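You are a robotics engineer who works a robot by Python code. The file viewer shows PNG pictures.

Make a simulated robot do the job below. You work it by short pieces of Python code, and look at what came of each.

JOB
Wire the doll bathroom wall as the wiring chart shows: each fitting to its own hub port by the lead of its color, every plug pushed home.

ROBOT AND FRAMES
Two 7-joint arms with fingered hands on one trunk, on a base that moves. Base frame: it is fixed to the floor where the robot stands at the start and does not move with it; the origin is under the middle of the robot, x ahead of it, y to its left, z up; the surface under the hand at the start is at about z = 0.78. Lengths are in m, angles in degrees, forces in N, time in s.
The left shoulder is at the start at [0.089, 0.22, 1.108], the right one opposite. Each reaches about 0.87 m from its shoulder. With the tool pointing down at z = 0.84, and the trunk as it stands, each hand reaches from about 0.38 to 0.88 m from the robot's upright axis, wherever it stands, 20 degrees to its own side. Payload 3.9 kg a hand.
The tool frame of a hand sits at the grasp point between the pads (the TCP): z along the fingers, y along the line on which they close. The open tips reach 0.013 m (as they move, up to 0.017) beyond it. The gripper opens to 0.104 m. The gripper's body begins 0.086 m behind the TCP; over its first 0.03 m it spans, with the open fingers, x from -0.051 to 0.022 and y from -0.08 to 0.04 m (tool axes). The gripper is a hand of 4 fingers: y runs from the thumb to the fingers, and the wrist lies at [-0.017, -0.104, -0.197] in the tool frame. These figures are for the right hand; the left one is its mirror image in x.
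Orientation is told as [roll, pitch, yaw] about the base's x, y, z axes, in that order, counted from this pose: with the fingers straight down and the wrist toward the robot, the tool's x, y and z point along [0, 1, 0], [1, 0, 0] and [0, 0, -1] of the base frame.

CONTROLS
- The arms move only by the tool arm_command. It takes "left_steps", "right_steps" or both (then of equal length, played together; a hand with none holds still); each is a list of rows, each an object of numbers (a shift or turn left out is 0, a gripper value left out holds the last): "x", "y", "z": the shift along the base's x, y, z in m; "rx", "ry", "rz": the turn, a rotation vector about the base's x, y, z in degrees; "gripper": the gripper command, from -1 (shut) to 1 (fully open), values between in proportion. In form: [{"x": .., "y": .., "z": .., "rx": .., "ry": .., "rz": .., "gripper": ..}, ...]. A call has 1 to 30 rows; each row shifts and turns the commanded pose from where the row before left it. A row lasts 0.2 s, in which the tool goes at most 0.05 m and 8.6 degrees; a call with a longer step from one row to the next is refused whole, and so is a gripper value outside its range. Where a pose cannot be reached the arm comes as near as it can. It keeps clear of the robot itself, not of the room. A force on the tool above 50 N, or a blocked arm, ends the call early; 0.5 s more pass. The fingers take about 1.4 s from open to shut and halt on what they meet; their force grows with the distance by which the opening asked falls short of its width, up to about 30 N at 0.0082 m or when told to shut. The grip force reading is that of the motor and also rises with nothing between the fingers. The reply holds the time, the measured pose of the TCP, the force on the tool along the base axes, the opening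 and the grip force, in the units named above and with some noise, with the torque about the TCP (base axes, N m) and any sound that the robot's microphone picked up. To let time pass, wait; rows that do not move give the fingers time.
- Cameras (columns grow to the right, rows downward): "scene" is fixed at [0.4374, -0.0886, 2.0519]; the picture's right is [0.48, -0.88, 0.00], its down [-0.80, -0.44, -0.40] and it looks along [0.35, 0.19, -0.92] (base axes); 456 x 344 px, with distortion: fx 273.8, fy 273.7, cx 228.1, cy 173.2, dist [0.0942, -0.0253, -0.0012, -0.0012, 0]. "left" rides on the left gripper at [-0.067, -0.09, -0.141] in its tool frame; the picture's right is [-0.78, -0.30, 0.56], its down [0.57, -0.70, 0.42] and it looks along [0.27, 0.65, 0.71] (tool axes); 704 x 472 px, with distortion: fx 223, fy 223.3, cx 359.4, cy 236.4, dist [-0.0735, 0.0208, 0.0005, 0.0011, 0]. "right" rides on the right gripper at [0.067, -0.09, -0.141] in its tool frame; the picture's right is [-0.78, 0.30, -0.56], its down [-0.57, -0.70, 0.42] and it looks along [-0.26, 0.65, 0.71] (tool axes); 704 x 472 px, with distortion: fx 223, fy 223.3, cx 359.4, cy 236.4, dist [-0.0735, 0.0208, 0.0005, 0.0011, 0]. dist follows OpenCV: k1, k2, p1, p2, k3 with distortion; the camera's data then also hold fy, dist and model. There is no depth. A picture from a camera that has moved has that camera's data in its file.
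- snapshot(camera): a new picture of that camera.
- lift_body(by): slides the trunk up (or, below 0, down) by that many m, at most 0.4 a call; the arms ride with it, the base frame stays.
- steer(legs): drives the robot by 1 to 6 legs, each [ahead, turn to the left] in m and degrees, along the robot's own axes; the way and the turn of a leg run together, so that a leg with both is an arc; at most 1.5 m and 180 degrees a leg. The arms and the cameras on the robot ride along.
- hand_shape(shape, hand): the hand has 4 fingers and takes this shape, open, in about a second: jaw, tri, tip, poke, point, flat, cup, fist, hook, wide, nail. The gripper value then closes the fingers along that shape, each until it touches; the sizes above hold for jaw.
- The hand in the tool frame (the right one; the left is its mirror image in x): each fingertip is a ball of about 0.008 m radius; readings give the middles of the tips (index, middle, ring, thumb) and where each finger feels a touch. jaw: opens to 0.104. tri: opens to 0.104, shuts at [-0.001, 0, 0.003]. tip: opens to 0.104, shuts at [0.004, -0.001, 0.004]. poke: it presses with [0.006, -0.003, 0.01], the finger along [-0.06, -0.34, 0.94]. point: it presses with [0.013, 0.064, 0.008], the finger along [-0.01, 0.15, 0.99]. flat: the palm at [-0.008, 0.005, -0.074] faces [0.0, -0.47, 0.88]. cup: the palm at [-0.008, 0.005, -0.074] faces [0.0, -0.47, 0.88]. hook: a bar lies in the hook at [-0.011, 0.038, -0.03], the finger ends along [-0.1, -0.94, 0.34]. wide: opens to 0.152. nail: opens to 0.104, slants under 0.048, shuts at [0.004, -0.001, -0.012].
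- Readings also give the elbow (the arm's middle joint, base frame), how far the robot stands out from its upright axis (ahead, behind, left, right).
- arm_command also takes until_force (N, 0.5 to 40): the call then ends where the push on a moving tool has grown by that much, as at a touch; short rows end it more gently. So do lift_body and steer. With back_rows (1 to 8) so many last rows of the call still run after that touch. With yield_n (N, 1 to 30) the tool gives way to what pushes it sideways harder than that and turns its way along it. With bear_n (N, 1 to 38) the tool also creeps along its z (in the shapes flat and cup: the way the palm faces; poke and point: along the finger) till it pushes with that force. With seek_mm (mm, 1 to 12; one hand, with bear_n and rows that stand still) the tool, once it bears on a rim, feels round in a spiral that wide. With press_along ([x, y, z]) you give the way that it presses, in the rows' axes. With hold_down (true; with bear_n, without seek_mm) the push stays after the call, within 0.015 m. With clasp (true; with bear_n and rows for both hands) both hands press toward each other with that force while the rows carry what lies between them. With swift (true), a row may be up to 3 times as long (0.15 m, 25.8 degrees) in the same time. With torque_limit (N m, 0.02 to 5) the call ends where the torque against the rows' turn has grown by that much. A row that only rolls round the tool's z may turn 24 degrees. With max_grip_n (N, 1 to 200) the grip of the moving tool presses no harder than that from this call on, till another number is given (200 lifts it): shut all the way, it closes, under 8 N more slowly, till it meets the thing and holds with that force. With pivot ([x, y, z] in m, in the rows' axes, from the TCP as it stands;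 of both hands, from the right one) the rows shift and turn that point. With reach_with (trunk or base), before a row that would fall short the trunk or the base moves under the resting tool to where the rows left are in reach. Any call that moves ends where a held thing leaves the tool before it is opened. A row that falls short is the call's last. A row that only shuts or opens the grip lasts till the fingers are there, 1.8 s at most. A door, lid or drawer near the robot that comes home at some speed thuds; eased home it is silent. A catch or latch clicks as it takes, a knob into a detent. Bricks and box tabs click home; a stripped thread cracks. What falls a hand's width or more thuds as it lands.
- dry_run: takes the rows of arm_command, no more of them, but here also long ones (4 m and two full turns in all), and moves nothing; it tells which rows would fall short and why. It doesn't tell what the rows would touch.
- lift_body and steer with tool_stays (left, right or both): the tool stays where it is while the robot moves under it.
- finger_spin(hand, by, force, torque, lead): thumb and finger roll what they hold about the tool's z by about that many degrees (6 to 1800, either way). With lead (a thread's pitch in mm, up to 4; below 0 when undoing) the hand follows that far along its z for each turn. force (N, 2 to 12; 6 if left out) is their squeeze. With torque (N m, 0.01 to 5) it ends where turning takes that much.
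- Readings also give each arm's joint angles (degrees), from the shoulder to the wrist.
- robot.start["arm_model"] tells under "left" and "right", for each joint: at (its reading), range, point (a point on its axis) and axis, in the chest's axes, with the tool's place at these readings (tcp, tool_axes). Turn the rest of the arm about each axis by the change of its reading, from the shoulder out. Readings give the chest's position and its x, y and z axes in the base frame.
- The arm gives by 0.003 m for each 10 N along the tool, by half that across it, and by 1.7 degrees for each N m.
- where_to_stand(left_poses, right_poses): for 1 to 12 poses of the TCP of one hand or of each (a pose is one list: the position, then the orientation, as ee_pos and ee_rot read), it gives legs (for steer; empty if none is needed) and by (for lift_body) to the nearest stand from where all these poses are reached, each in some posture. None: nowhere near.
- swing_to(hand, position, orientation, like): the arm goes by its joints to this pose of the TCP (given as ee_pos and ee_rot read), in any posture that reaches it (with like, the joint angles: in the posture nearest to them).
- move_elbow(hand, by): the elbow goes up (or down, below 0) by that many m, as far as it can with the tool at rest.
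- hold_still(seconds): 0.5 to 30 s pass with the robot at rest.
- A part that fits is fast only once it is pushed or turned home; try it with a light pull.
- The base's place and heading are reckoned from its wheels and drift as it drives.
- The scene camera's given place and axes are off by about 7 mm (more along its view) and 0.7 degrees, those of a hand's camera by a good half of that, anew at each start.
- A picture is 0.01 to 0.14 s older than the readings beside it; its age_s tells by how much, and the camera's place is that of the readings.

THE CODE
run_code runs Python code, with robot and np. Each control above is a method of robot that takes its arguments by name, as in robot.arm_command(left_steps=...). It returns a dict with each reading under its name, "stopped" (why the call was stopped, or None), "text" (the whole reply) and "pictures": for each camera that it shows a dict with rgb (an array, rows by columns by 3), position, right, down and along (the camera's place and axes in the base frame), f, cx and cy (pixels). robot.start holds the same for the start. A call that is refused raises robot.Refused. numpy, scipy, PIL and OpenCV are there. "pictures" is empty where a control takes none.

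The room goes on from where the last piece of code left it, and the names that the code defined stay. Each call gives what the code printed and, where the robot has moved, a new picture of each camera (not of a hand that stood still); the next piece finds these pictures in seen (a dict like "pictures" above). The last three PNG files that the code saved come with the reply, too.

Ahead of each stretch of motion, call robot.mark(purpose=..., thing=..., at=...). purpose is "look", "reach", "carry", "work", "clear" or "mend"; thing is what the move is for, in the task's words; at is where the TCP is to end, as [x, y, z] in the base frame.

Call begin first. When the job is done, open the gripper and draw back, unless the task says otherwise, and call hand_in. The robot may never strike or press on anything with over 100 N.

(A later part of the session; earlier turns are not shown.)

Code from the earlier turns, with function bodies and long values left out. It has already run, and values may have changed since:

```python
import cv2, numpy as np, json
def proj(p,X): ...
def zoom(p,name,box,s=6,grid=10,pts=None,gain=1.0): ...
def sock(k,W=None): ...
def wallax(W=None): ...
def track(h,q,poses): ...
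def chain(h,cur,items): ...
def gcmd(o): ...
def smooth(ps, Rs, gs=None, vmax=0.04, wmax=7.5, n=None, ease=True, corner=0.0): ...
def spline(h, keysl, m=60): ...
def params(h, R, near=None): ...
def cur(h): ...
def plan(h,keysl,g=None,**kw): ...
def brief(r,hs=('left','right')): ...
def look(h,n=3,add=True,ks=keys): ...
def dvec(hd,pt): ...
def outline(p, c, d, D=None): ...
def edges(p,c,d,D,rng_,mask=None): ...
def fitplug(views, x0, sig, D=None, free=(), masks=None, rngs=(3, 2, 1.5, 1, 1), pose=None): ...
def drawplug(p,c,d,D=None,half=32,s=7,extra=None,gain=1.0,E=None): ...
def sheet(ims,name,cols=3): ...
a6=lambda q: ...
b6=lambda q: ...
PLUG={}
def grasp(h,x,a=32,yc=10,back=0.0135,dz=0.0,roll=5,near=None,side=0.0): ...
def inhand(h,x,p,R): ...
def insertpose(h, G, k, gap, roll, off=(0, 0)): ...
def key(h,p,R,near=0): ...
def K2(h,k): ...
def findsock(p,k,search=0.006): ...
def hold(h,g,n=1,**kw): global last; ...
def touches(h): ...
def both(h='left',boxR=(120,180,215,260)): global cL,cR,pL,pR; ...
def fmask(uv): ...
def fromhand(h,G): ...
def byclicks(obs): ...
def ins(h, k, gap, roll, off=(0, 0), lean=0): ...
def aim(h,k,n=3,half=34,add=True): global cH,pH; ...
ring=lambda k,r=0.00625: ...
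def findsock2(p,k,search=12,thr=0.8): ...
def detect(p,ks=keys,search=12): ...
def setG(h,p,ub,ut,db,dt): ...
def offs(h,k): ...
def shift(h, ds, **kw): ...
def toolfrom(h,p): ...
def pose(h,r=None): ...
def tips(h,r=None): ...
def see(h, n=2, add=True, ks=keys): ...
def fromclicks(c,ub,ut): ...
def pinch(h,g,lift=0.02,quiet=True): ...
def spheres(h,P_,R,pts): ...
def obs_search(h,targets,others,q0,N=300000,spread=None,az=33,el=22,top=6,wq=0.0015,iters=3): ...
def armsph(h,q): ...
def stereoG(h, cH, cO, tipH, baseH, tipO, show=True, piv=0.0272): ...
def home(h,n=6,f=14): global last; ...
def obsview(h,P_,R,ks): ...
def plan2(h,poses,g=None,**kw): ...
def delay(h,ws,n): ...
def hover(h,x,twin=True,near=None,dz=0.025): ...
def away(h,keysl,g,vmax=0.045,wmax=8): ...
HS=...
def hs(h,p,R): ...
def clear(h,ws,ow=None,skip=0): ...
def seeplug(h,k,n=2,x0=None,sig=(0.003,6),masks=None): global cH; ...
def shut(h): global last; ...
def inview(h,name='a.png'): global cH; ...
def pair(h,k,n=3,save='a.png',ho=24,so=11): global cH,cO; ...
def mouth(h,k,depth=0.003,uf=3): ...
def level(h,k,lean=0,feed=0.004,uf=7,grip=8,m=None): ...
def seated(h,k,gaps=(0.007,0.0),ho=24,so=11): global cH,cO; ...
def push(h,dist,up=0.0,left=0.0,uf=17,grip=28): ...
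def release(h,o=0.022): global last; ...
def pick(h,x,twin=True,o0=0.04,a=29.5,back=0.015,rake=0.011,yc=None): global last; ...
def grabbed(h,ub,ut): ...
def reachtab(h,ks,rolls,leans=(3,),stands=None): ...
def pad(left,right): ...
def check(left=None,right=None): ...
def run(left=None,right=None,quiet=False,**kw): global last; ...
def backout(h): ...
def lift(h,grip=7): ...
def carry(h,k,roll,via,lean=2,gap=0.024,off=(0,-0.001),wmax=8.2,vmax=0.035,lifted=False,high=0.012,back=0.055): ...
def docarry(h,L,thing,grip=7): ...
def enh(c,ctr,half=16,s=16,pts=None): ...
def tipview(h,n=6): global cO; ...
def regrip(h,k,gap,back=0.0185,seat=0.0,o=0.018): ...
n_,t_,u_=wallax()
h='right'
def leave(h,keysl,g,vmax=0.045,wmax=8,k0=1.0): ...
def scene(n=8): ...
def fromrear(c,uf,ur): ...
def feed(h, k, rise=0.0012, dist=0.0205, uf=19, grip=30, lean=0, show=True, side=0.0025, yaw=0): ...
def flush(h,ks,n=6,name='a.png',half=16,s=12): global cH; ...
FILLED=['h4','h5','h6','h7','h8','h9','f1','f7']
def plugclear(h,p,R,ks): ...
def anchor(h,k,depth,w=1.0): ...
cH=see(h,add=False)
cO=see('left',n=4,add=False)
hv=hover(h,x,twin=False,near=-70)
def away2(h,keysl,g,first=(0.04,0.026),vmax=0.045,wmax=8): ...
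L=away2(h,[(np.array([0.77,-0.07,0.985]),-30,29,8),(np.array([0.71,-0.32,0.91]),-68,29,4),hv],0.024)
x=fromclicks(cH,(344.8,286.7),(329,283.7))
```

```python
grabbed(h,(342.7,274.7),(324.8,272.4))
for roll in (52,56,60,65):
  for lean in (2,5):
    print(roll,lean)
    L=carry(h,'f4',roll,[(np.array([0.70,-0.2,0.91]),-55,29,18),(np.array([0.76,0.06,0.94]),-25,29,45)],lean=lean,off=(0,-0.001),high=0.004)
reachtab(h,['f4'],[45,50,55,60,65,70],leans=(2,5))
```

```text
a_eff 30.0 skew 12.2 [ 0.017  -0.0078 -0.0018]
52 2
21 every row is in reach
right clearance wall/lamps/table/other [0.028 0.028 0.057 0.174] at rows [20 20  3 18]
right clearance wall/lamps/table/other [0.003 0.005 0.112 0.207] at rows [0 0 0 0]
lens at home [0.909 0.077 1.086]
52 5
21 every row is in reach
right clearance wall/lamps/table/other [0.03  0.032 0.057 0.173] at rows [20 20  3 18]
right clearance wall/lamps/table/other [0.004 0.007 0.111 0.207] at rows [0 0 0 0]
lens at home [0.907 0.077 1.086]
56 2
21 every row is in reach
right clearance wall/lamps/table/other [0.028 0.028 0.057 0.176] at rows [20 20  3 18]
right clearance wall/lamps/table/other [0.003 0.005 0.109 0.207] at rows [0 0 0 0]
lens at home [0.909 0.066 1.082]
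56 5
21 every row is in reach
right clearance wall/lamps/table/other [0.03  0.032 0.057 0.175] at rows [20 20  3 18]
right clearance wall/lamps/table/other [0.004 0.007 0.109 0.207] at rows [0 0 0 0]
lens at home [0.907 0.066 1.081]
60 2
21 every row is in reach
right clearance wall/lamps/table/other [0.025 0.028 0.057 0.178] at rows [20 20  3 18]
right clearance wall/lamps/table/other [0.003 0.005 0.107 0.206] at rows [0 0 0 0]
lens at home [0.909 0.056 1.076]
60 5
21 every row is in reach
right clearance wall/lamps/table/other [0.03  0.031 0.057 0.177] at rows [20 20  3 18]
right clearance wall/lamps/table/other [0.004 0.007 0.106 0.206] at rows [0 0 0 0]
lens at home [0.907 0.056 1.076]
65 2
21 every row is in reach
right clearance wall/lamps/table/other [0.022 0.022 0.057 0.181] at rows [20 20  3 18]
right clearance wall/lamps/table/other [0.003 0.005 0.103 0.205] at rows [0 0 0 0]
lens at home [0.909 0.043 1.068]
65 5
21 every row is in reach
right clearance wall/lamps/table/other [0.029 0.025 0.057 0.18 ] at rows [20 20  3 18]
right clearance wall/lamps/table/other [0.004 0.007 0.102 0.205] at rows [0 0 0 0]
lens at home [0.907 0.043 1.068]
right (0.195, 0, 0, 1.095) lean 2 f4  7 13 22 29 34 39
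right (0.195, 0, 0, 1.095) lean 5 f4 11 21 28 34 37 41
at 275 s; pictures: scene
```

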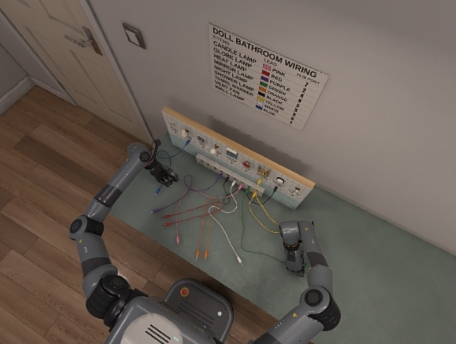

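```python
L=carry(h,'f4',58,[(np.array([0.70,-0.2,0.91]),-55,29,18),(np.array([0.76,0.06,0.94]),-25,29,45)],lean=4,off=(0,-0.001),high=0.004)
r=docarry(h,L,'green lead plug to the mirror light')
pair(h,'f4',ho=40,so=7);tipview(h)
```

```text
21 every row is in reach
right clearance wall/lamps/table/other [0.029 0.03  0.057 0.176] at rows [20 20  3 18]
right clearance wall/lamps/table/other [0.003 0.005 0.108 0.207] at rows [0 0 0 0]
lens at home [0.909 0.061 1.079]
t 279.9 stopped None
["right joints allow a turn about the tool's z of: [220.0, -110.0]"]
right {'ee_pos': [0.8901, 0.1458, 0.9178], 'ee_rot': [18.1, 57.0, -108.8], 'ft_force': [-0.1, 0.3, -0.4], 'wrist_torque': [-0.01, -0.03, 0.01], 'opening': 0.0036, 'grip_force': 3.1, 'fingertips': [[0.0078, 0.0071, -0.011], [-0.0115, -0.0017, -0.0572], [-0.0305, -0.0046, -0.0643], [0.001, -0.0152, -0.0132]], 'touch': [[0.005, 0.0021, -0.0074], None, None, [0.0025, -0.0092, -0.0103]], 'joint angles': [98.2, 18.4, -93.0, 47.1, -76.1, 58.4, -10.1], 'elbow': [0.5696, -0.1811, 1.1521]}
chest [0.1962, 0.0002, 1.0999] [0.1965, -0.0004, 0.0]
right sockets {'f2': np.float64(0.1), 'f3': np.float64(0.2), 'f4': np.float64(0.1), 'f5': np.float64(0.1)} shift mm [-0.  -0.   0.8]
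left sockets {'f3': np.float64(0.0), 'f4': np.float64(0.4), 'f5': np.float64(0.3), 'h1': np.float64(0.1), 'h2': np.float64(0.1), 'h3': np.float64(0.1)} shift mm [ 0.  -0.   0.6]
tip minus socket (in, left, up) mm [-10.9   1.   -2.1] heading-wall -0.3 pitch 4.0
predicted own base/tip [[342.7, 274.7], [324.6, 272.4]] other tip [[627.7 361.4]]
left sockets {'f3': np.float64(0.0), 'f4': np.float64(0.5), 'f5': np.float64(0.4), 'h1': np.float64(0.1), 'h2': np.float64(0.1), 'h3': np.float64(0.0)} shift mm [-0.  -0.1  0.6]
at 280 s; pictures: scene, right, a.png, b.png
```

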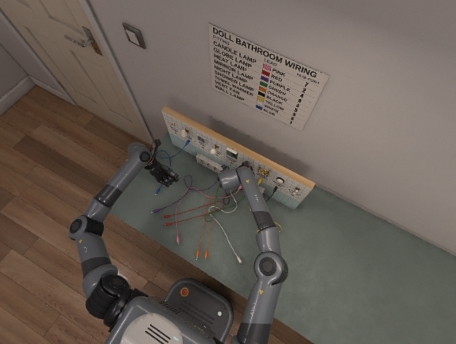

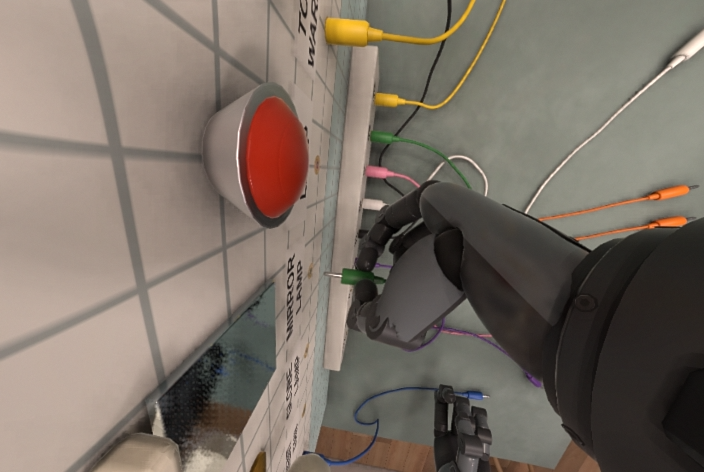

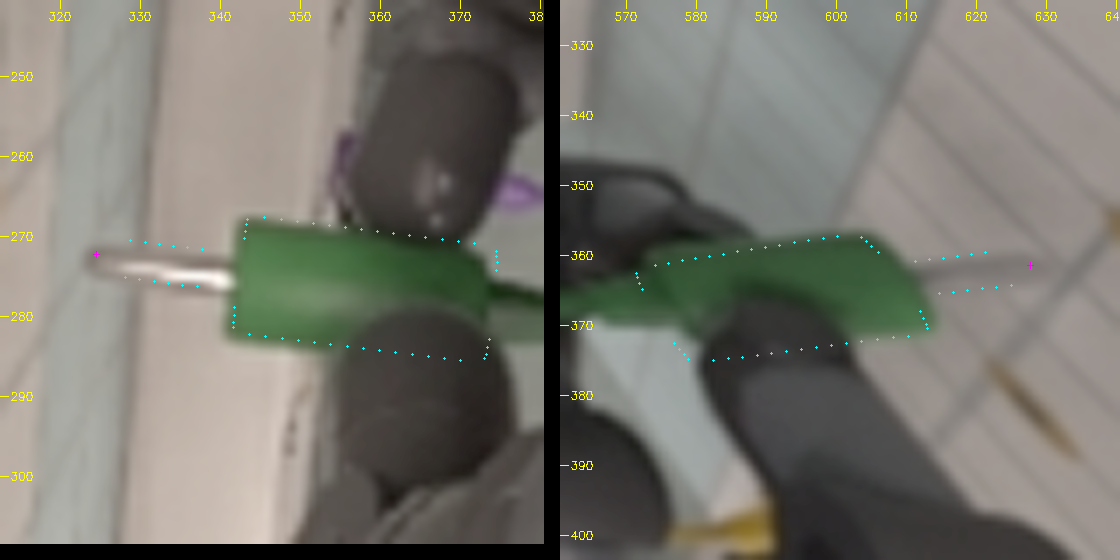

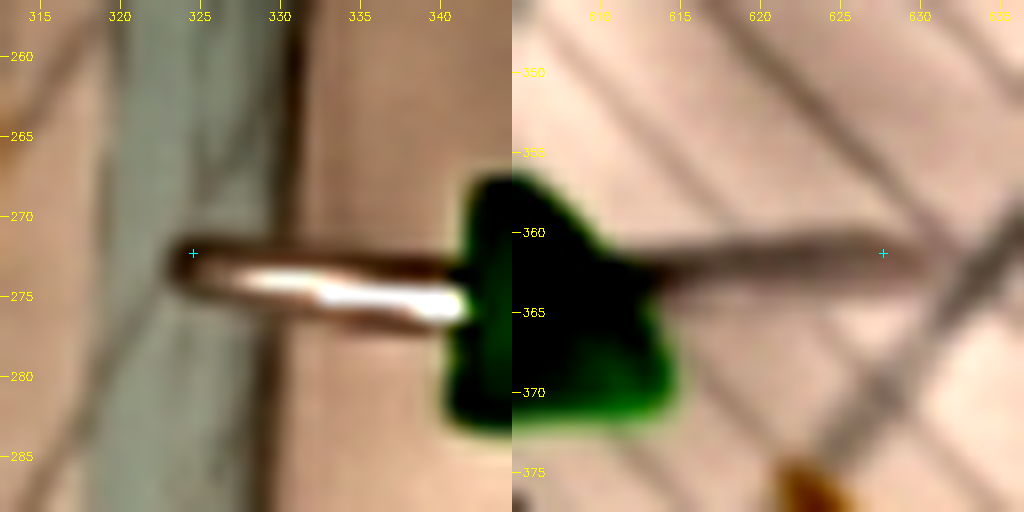

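```python
stereoG(h,cH,cO,(323.2,273.0),(341.6,275.1),(629.6,361.9),show=False)
robot.mark(purpose='work',thing='green plug into the mirror lamp socket',at=[float(v) for v in pose(h)[0]+0.024*n_])
r=mouth(h,'f4')
pair(h,'f4',ho=40,so=7)
```

```text
resid [array([ 0.1, -0. ]), array([0.2, 0. ])] pinch to tip 0.0322 a_eff 28.7 skew 13.9
tip minus socket (in, left, up) mm [-10.    1.3  -1.4] heading-wall -0.5 pitch 6.1
t 281.5 stopped None
["right joints allow a turn about the tool's z of: [220.0, -110.0]"]
right {'ee_pos': [0.9033, 0.1446, 0.9188], 'ee_rot': [18.3, 57.1, -108.7], 'ft_force': [-1.4, -0.1, -1.3], 'wrist_torque': [0.0, -0.02, 0.0], 'opening': 0.0036, 'grip_force': 4.0, 'fingertips': [[0.0078, 0.0071, -0.011], [-0.0111, -0.0031, -0.0531], [-0.0297, -0.0066, -0.061], [0.001, -0.0152, -0.0132]], 'touch': [[0.0048, 0.0019, -0.0084], None, None, [0.0031, -0.0093, -0.0091]], 'joint angles': [97.5, 16.6, -92.4, 42.2, -75.2, 59.1, -13.6], 'elbow': [0.5723, -0.1746, 1.144]}
chest [0.1959, 0.0003, 1.0999] [0.1965, -0.0004, 0.0]
right sockets {'f3': np.float64(0.2), 'f4': np.float64(0.2)} shift mm [0.3 0.4 0.5]
left sockets {'f3': np.float64(0.1), 'f4': np.float64(0.2), 'h1': np.float64(0.0), 'h2': np.float64(0.2), 'h3': np.float64(0.2)} shift mm [ 0.  -0.5 -0.8]
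tip minus socket (in, left, up) mm [ 2.9 -1.2  0.6] heading-wall -0.4 pitch 6.2
predicted own base/tip [[341.4, 275.1], [323.2, 273.0]] other tip [[652.7 362. ]]
at 282 s; pictures: scene, right, a.png
```

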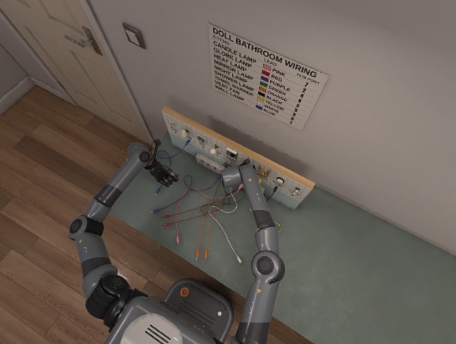

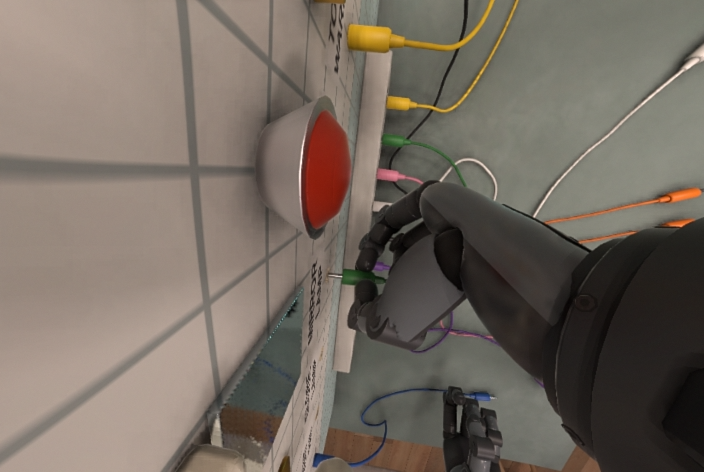

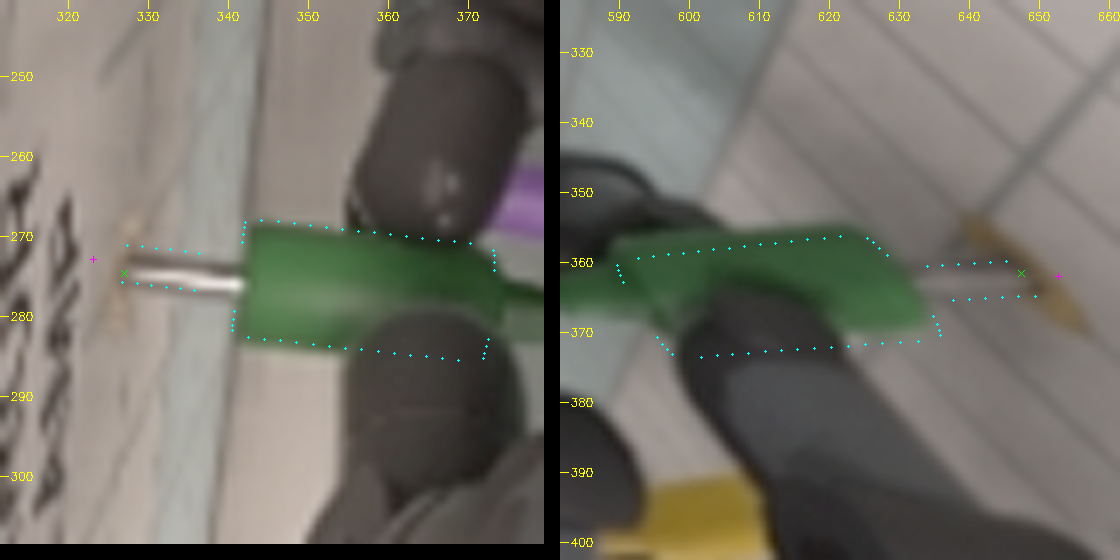

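```python
r=feed(h,'f4',lean=0,dist=0.0235,uf=21,show=False)
seated(h,'f4',(0.0,),ho=40,so=7)
```

```text
angle 6.2 off [0.1 1.8 4.5]
right clearance wall/lamps/table/other [0.001 0.001 0.114 0.204] at rows [0 0 0 0]
t 284.5 stopped None
["right joints allow a turn about the tool's z of: [20.0, -110.0]", 'heard: snap']
right {'ee_pos': [0.9181, 0.1455, 0.9233], 'ee_rot': [17.4, 56.8, -109.6], 'ft_force': [-19.4, -5.9, -4.0], 'wrist_torque': [0.1, 0.05, -0.24], 'opening': 0.0032, 'grip_force': 30.5, 'fingertips': [[0.0077, 0.0087, -0.0101], [-0.0116, -0.0015, -0.0573], [-0.0295, -0.0036, -0.0634], [-0.0035, -0.0112, -0.0143]], 'touch': [[0.0066, 0.0045, -0.0064], None, None, [-0.0009, -0.0063, -0.0106]], 'joint angles': [96.8, 11.5, -91.3, 31.4, -73.1, 61.6, -19.6], 'elbow': [0.5669, -0.1528, 1.1368]}
chest [0.1923, 0.0003, 1.0993] [0.1964, -0.0004, 0.0]
tips [[0.9172, 0.1301, 0.9226], [0.9094, 0.1439, 0.9396]]
touch 0 [0.9191 0.1353 0.924 ]
touch 3 [0.9127 0.1423 0.934 ]
left sockets {'f3': np.float64(0.1), 'h1': np.float64(0.3), 'h2': np.float64(0.1), 'h3': np.float64(0.1)} shift mm [0.2 0.4 0.7]
pinch minus socket [-13.2  -0.7   1. ]
at 284 s; pictures: scene, right, a.png
```

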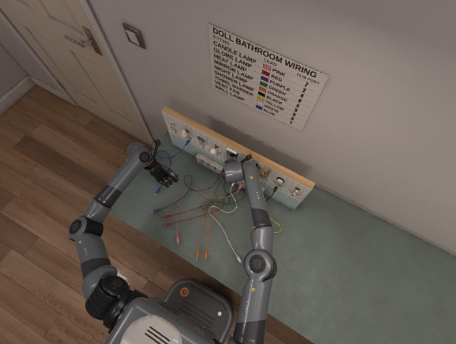

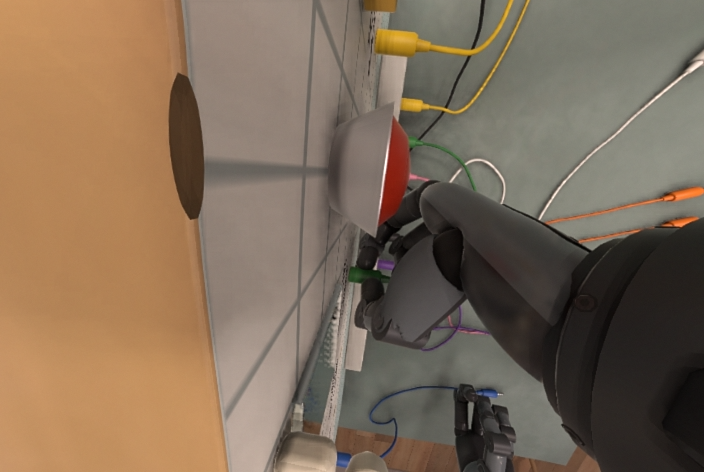

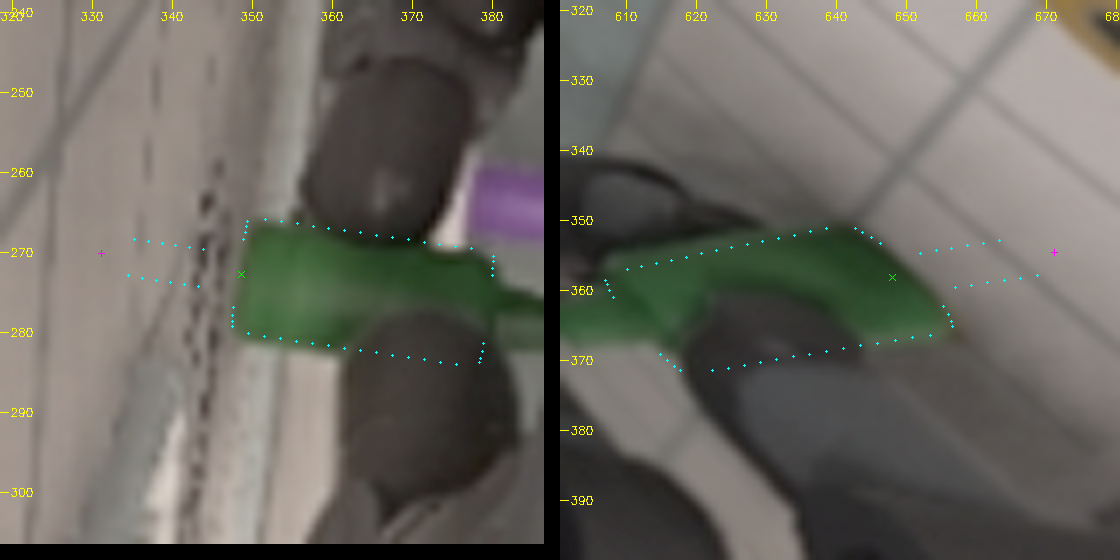

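```python
robot.mark(purpose='clear',thing='green plug in the mirror lamp socket',at=[float(v) for v in pose(h)[0]])
release(h);FILLED.append('f4')
cS=scene();x=fromrear(cS,(177.6,241.7),(177.2,235.5));print(x,PLUG['pink1'])
zoom(cS,'a.png',(140,130,300,270),7,gain=1.4,pts=proj(cS,[PLUG[k][:3] for k in ('pink1','or1','or2','red1','red2','pur2','blue2','wh1')]))
hv=hover(h,PLUG['pink1'],twin=False,near=-150);print(hv,cur(h))
L=away2(h,[(np.array([0.77,0.045,0.96]),-45,29,35),(np.array([0.62,0.085,0.90]),-120,29,10),hv],0.024,first=(0.045,0.03))
print(len(L),check(right=L));clear(h,L,skip=0);print([plugclear(h,w[0],w[1],['f6'])['f6'] for w in L])
```

```text
None 0.0231 [0.2, 0.7, 0.2] None []
[   0.5274878     0.19287227    0.7862     -143.40957438    0.        ] [ 5.26562735e-01  1.92473024e-01  7.87502480e-01 -1.43437415e+02
  6.62212609e-04]
(array([0.53624852, 0.20238419, 0.80215566]), np.float64(-154.43741511521142), 29.5, 3) (array([0.9188, 0.1471, 0.9254]), np.float64(-18.7), np.float64(18.400000000000006), np.float64(57.10000000000001))
22 every row is in reach
right clearance wall/lamps/table/other [0.019 0.017 0.025 0.12 ] at rows [ 0  0 21 21]
[65, 68, 76, 84, 99, 113, 129, 138, 143, 150, 157, 166, 175, 187, 198, 208, 201, 193, 190, 192, 201, 207]
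at 286 s; pictures: scene, right, a.png
```

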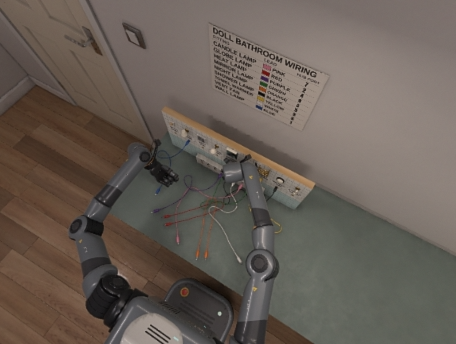

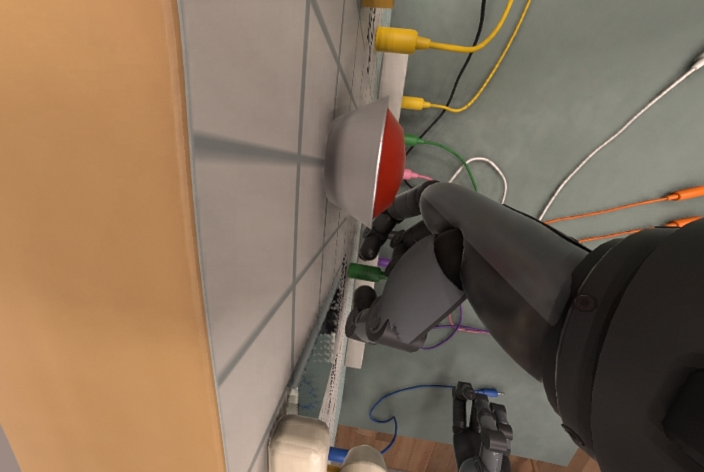

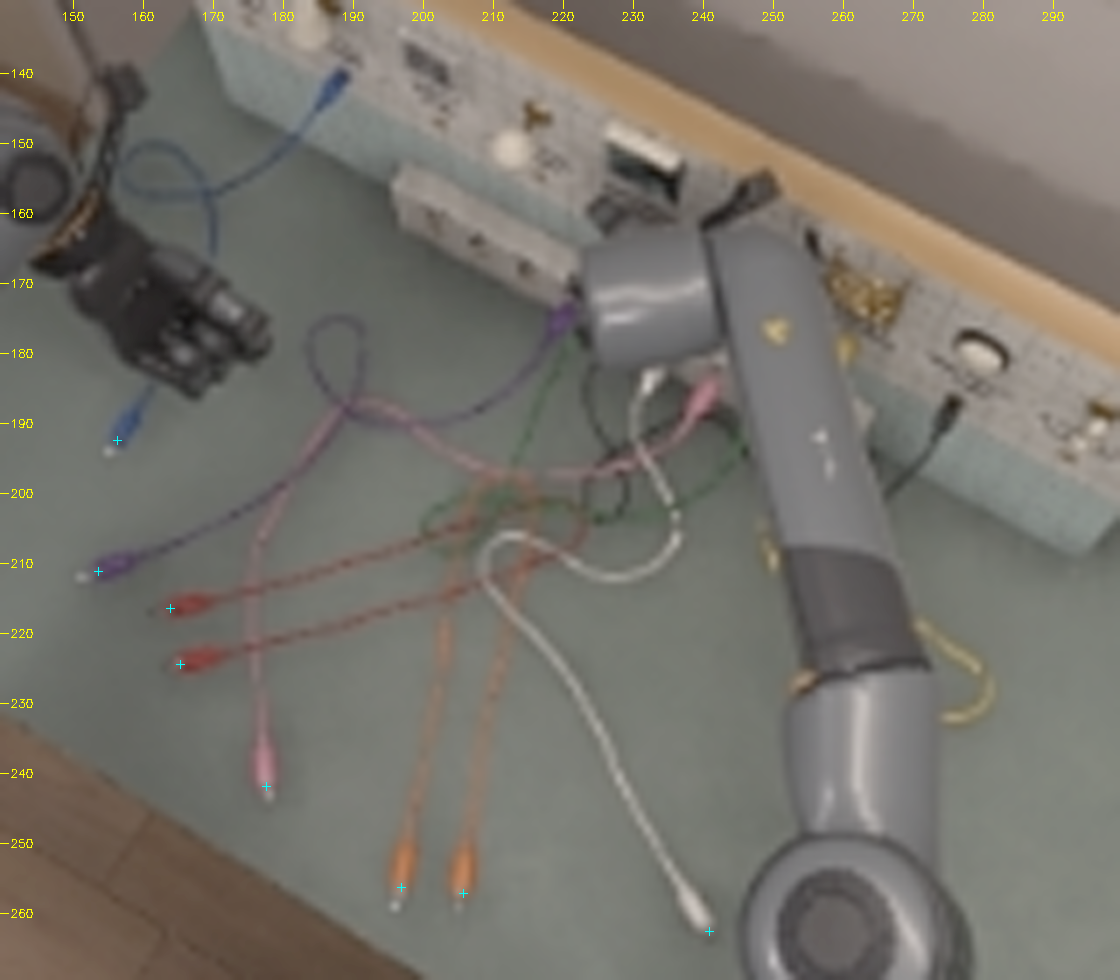

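```python
robot.mark(purpose='reach',thing='pink lead, free plug',at=[float(v) for v in hv[0]])
r=run(right=L)
x=seeplug(h,'pink1')
```

```text
t 290.9 stopped None
["right joints allow a turn about the tool's z of: [40.0, -30.0]"]
right {'ee_pos': [0.5355, 0.2025, 0.8032], 'ee_rot': [29.5, 3.3, 115.9], 'ft_force': [0.0, 0.1, -0.2], 'wrist_torque': [0.03, -0.01, 0.0], 'opening': 0.0243, 'grip_force': 0.0, 'fingertips': [[0.0083, 0.0195, -0.0117], [-0.0109, -0.0039, -0.0458], [-0.0302, -0.0072, -0.0539], [0.0006, -0.0212, -0.0129]], 'joint angles': [84.3, 6.0, -96.3, 57.5, -38.6, 69.0, 123.8], 'elbow': [0.5572, -0.1453, 1.0642]}
chest [0.194, 0.0003, 1.0995] [0.1965, -0.0004, 0.0]
pink1 [ 5.279000e-01  1.906000e-01  7.862000e-01 -1.469082e+02 -7.000000e-04] [1.000e-04 1.000e-04 5.367e-01] moved mm [ 1.3 -1.9]
at 291 s; pictures: scene, right, a.png
```

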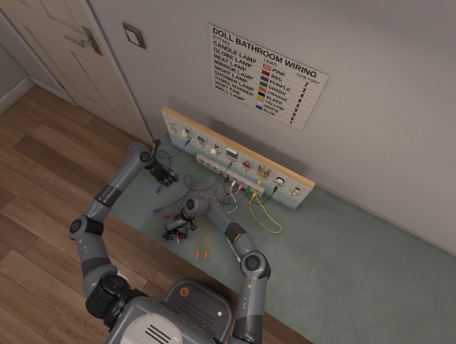

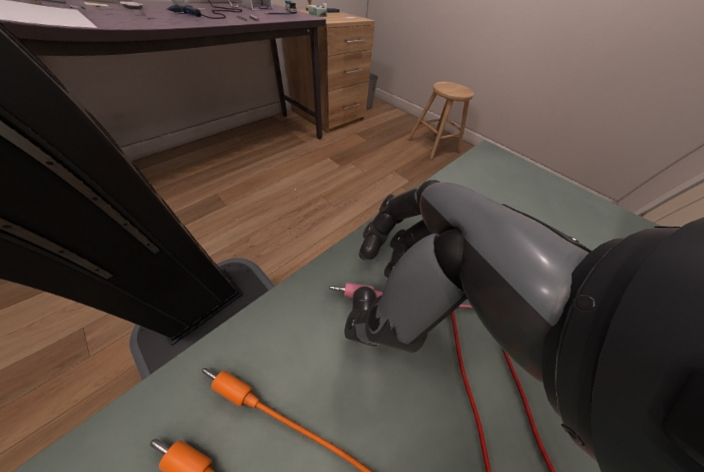

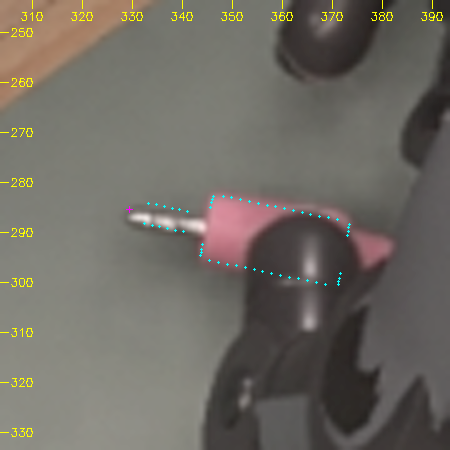

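```python
x=fromclicks(cH,(344.8,289.2),(329,286.7));print(x);PLUG['pink1']=x
if pick(h,x,twin=False,back=0.0165): shut(h)
inview(h)
```

```text
[   0.52796175    0.19008622    0.7862     -143.75208791    0.        ]
None 0.0244
tips [[0.5291, 0.2197, 0.7903], [0.5529, 0.1858, 0.7895]]
touch 3 [0.553  0.1891 0.7808]
tips [[0.5293, 0.2196, 0.7901], [0.5522, 0.1869, 0.7893]]
touch 3 [0.5526 0.1896 0.7808]
t 294.8 stopped None
["right joints allow a turn about the tool's z of: [40.0, -30.0]"]
right {'ee_pos': [0.5384, 0.2017, 0.7767], 'ee_rot': [29.6, 2.8, 114.9], 'ft_force': [-0.2, -0.4, 3.6], 'wrist_torque': [0.0, -0.02, -0.02], 'opening': 0.0061, 'grip_force': 5.1, 'fingertips': [[0.0076, 0.0077, -0.0119], [-0.0109, -0.005, -0.0479], [-0.0303, -0.0071, -0.0551], [0.0011, -0.0148, -0.0135]], 'touch': [[0.0048, 0.0022, -0.0094], None, None, [-0.0001, -0.0086, -0.0077]], 'joint angles': [81.5, 4.6, -97.6, 54.8, -38.8, 67.7, 121.7], 'elbow': [0.5553, -0.1426, 1.0446]}
chest [0.1938, 0.0002, 1.0995] [0.1965, -0.0004, 0.0]
tips [[0.5342, 0.209, 0.7904], [0.5496, 0.1912, 0.7897]]
touch 0 [0.5377 0.2044 0.7871]
touch 3 [0.5454 0.1958 0.7838]
at 295 s; pictures: scene, right, a.png
```

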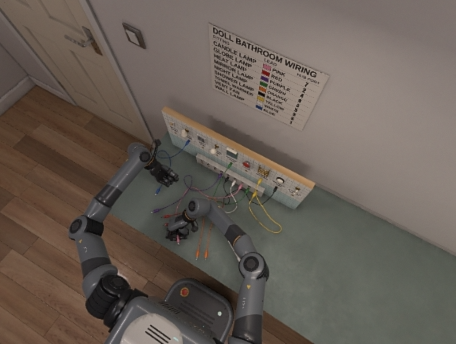

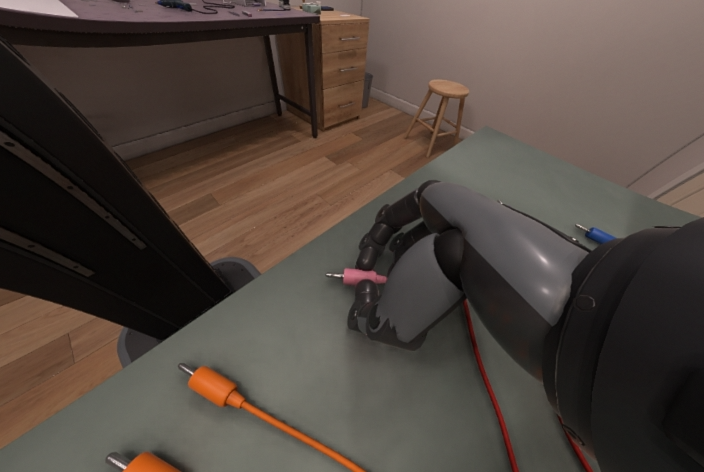

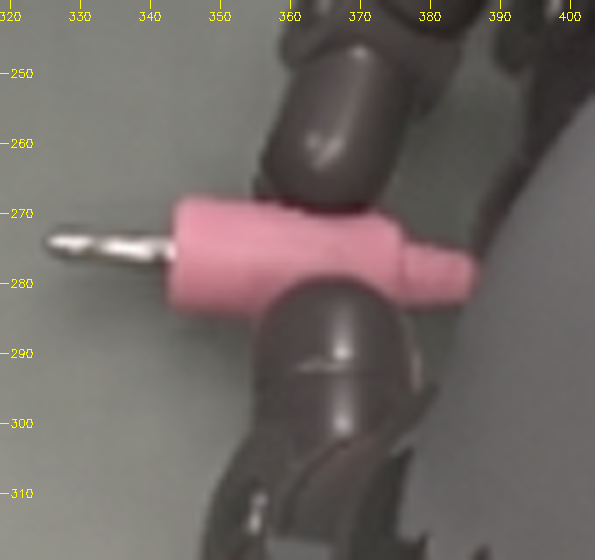

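```python
grabbed(h,(343.2,275.7),(325,274.2))
for roll in (10,25,40):
  for lean in (2,5,8):
    ph,Rh=ins(h,'f8',-0.004,roll,lean=lean);print(roll,lean,plugclear(h,ph,Rh,['f7']),end=' ');clear(h,[(ph,Rh)])
ph,Rh=ins(h,'f8',-0.004,10,lean=5);C=hs(h,ph,Rh);v=C-sock('f8')
for c,r_ in zip(v,HS[:,3]): print(np.round([c@n_*1e3,c@t_*1e3,c@u_*1e3,r_*1e3]))
cS=scene();cO=see('left',n=4,add=False)
pts=[sock('f8')-a*n_+b*u_ for a in (0,0.029) for b in (0.069,0.085,0.12)]
sheet([zoom(cS,None,(282,178,312,202),20,gain=1.2,grid=5,pts=proj(cS,pts)),zoom(cO,None,(560,390,660,472),6,gain=1.5,pts=proj(cO,pts))],'a.png')
```

```text
a_eff 30.3 skew 15.0 [ 0.0163 -0.0082 -0.0016]
10 2 {'f7': 23} right clearance wall/lamps/table/other [-0.003 -0.009  0.139  0.366] at rows [0 0 0 0]
10 5 {'f7': 22} right clearance wall/lamps/table/other [-0.002 -0.005  0.135  0.362] at rows [0 0 0 0]
10 8 {'f7': 22} right clearance wall/lamps/table/other [-0.002 -0.     0.131  0.358] at rows [0 0 0 0]
25 2 {'f7': 30} right clearance wall/lamps/table/other [-0.003 -0.009  0.133  0.416] at rows [0 0 0 0]
25 5 {'f7': 30} right clearance wall/lamps/table/other [-0.002 -0.005  0.13   0.412] at rows [0 0 0 0]
25 8 {'f7': 29} right clearance wall/lamps/table/other [-0.001 -0.001  0.126  0.409] at rows [0 0 0 0]
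40 2 {'f7': 40} right clearance wall/lamps/table/other [-0.002 -0.005  0.122  0.465] at rows [0 0 0 0]
40 5 {'f7': 39} right clearance wall/lamps/table/other [-0.001 -0.003  0.12   0.461] at rows [0 0 0 0]
40 8 {'f7': 39} right clearance wall/lamps/table/other [ 0.    -0.001  0.118  0.458] at rows [0 0 0 0]
[-15. -25.  -2.   9.]
[-20. -45.   1.   9.]
[-36. -55.  18.  11.]
[-52. -37.  52.  13.]
[-12.  18.   2.   9.]
[-10.  38.  10.  12.]
[-25.  48.  39.  15.]
[-46.  12.  66.  16.]
[-61. -18.  -6.  10.]
[-76.   9.  64.  37.]
[-84.  47.  95.  42.]
[-109.   97.  161.   60.]
[-15.  69. 172.  18.]
left sockets {'f3': np.float64(0.1), 'h1': np.float64(0.1), 'h2': np.float64(0.1), 'h3': np.float64(0.1)} shift mm [ 1.4  0.2 -0.2]
at 295 s; pictures: a.png
```

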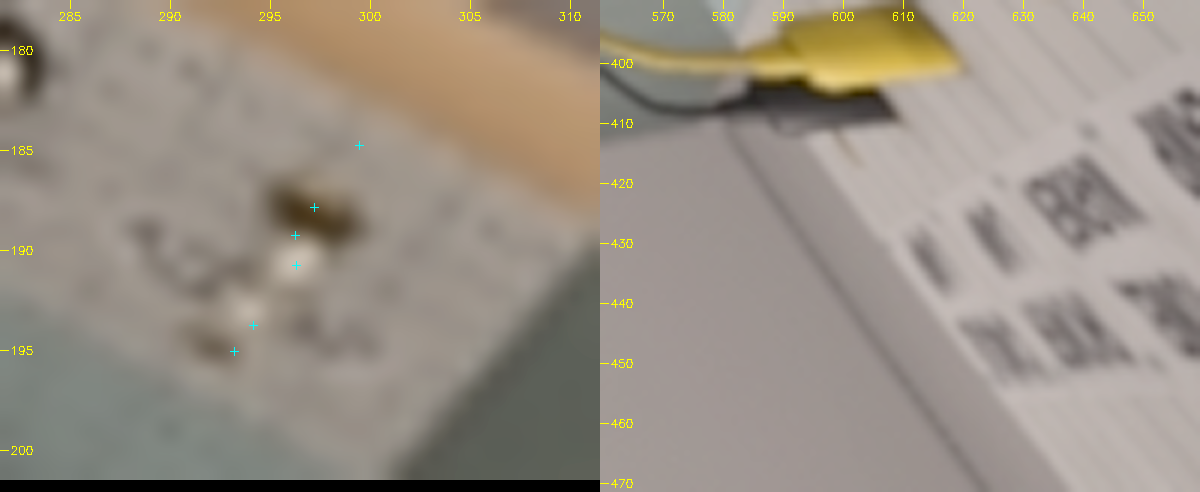

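```python
L=carry(h,'f8',12,[(np.array([0.60,0.08,0.885]),-120,29,5),(np.array([0.72,-0.13,0.935]),-55,29,10)],lean=6,off=(0,-0.002),high=0.008)
print([min(plugclear(h,w[0],w[1],['f7','f6']).values()) for w in L])
r=docarry(h,L,'pink lead plug to the candle lamp')
pair(h,'f8',ho=24,so=11);tipview(h)
```

```text
22 every row is in reach
right clearance wall/lamps/table/other [0.026 0.024 0.057 0.133] at rows [21 21  3  3]
right clearance wall/lamps/table/other [-0.    -0.002  0.133  0.366] at rows [0 0 0 0]
lens at home [ 0.901 -0.111  1.089]
[201, 202, 204, 196, 187, 181, 177, 174, 172, 171, 162, 151, 143, 132, 117, 104, 91, 77, 62, 43, 27, 25]
t 300.2 stopped None
["right joints allow a turn about the tool's z of: [360.0, -100.0]"]
right {'ee_pos': [0.8806, -0.1639, 0.9159], 'ee_rot': [33.0, 13.3, -106.0], 'ft_force': [-0.2, 0.0, -0.9], 'wrist_torque': [-0.01, 0.03, -0.01], 'opening': 0.0039, 'grip_force': 2.7, 'fingertips': [[0.0078, 0.0072, -0.0112], [-0.0107, -0.0008, -0.0574], [-0.0291, -0.0042, -0.0642], [0.0007, -0.0143, -0.0132]], 'touch': [[0.0048, 0.0019, -0.0081], None, None, [0.0025, -0.0081, -0.0107]], 'joint angles': [108.5, 40.8, -114.0, 70.1, -92.6, 79.5, -11.1], 'elbow': [0.5532, -0.2782, 1.2287]}
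chest [0.1943, -0.0012, 1.1005] [0.1965, -0.0004, 0.0]
right sockets {'f8': np.float64(0.1)} shift mm [ 0.8 -0.8  0.2]
left sockets {'f3': np.float64(0.1), 'h1': np.float64(0.1), 'h2': np.float64(0.1), 'h3': np.float64(0.2)} shift mm [ 1.5  0.1 -0. ]
tip minus socket (in, left, up) mm [-10.3   1.2  -2.3] heading-wall 0.2 pitch 5.9
predicted own base/tip [[343.2, 275.7], [325.0, 274.2]] other tip [[590.1 411.5]]
left sockets {'f3': np.float64(0.1), 'h1': np.float64(0.1), 'h2': np.float64(0.1), 'h3': np.float64(0.2)} shift mm [ 1.5  0.1 -0. ]
at 300 s; pictures: scene, right, a.png, b.png
```

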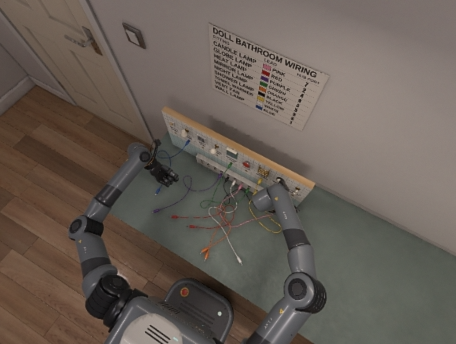

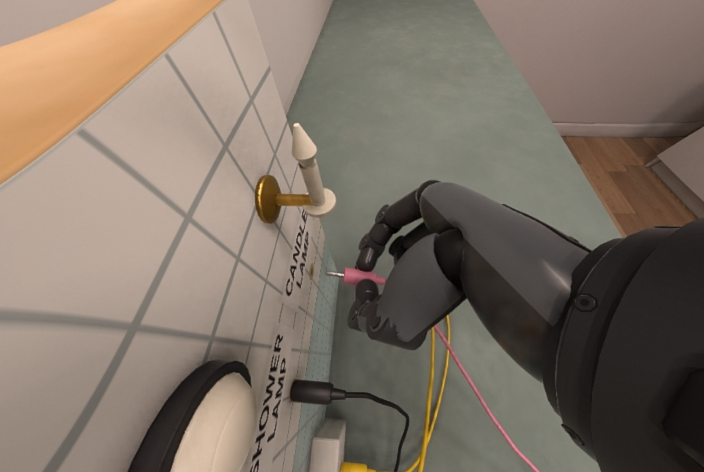

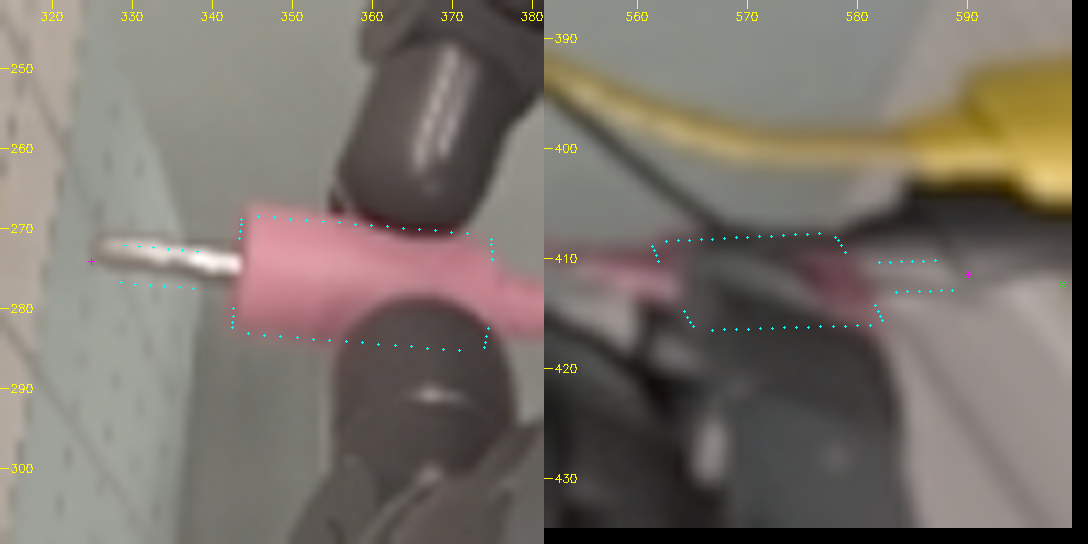

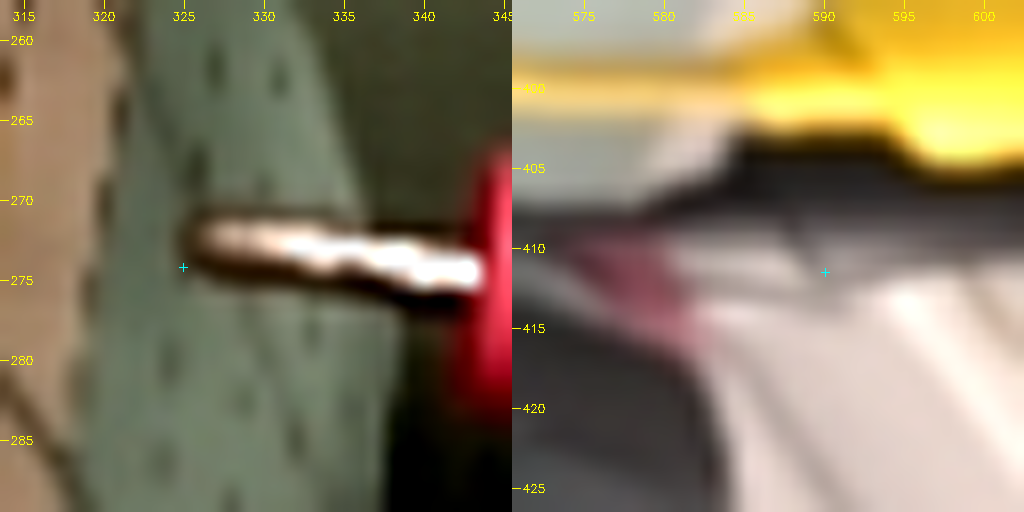

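```python
stereoG(h,cH,cO,(324.8,272.7),(343.3,274.8),(591.2,414.0),show=True);offs(h,'f8')
print(proj(cO,sock('f8')),proj(cH,sock('f8')))
sheet([zoom(cO,None,(575,400,615,425),18,gain=1.0,grid=5,pts=proj(cO,sock('f8'))),zoom(cH,None,(295,255,345,290),14,gain=1.0,grid=5,pts=proj(cH,sock('f8')))],'b.png')
cS=scene();zoom(cS,'c.png',(140,130,310,280),7,gain=1.4);
```

```text
resid [array([ 0.3, -0. ]), array([0.2, 0. ])] pinch to tip 0.0309 a_eff 24.1 skew 16.5
tip minus socket (in, left, up) mm [-10.7   1.1   0.9] heading-wall 0.5 pitch 12.1
[[598.66846664 412.38338884]] [[311.20338027 270.93696232]]
at 300 s; pictures: a.png, b.png, c.png
```

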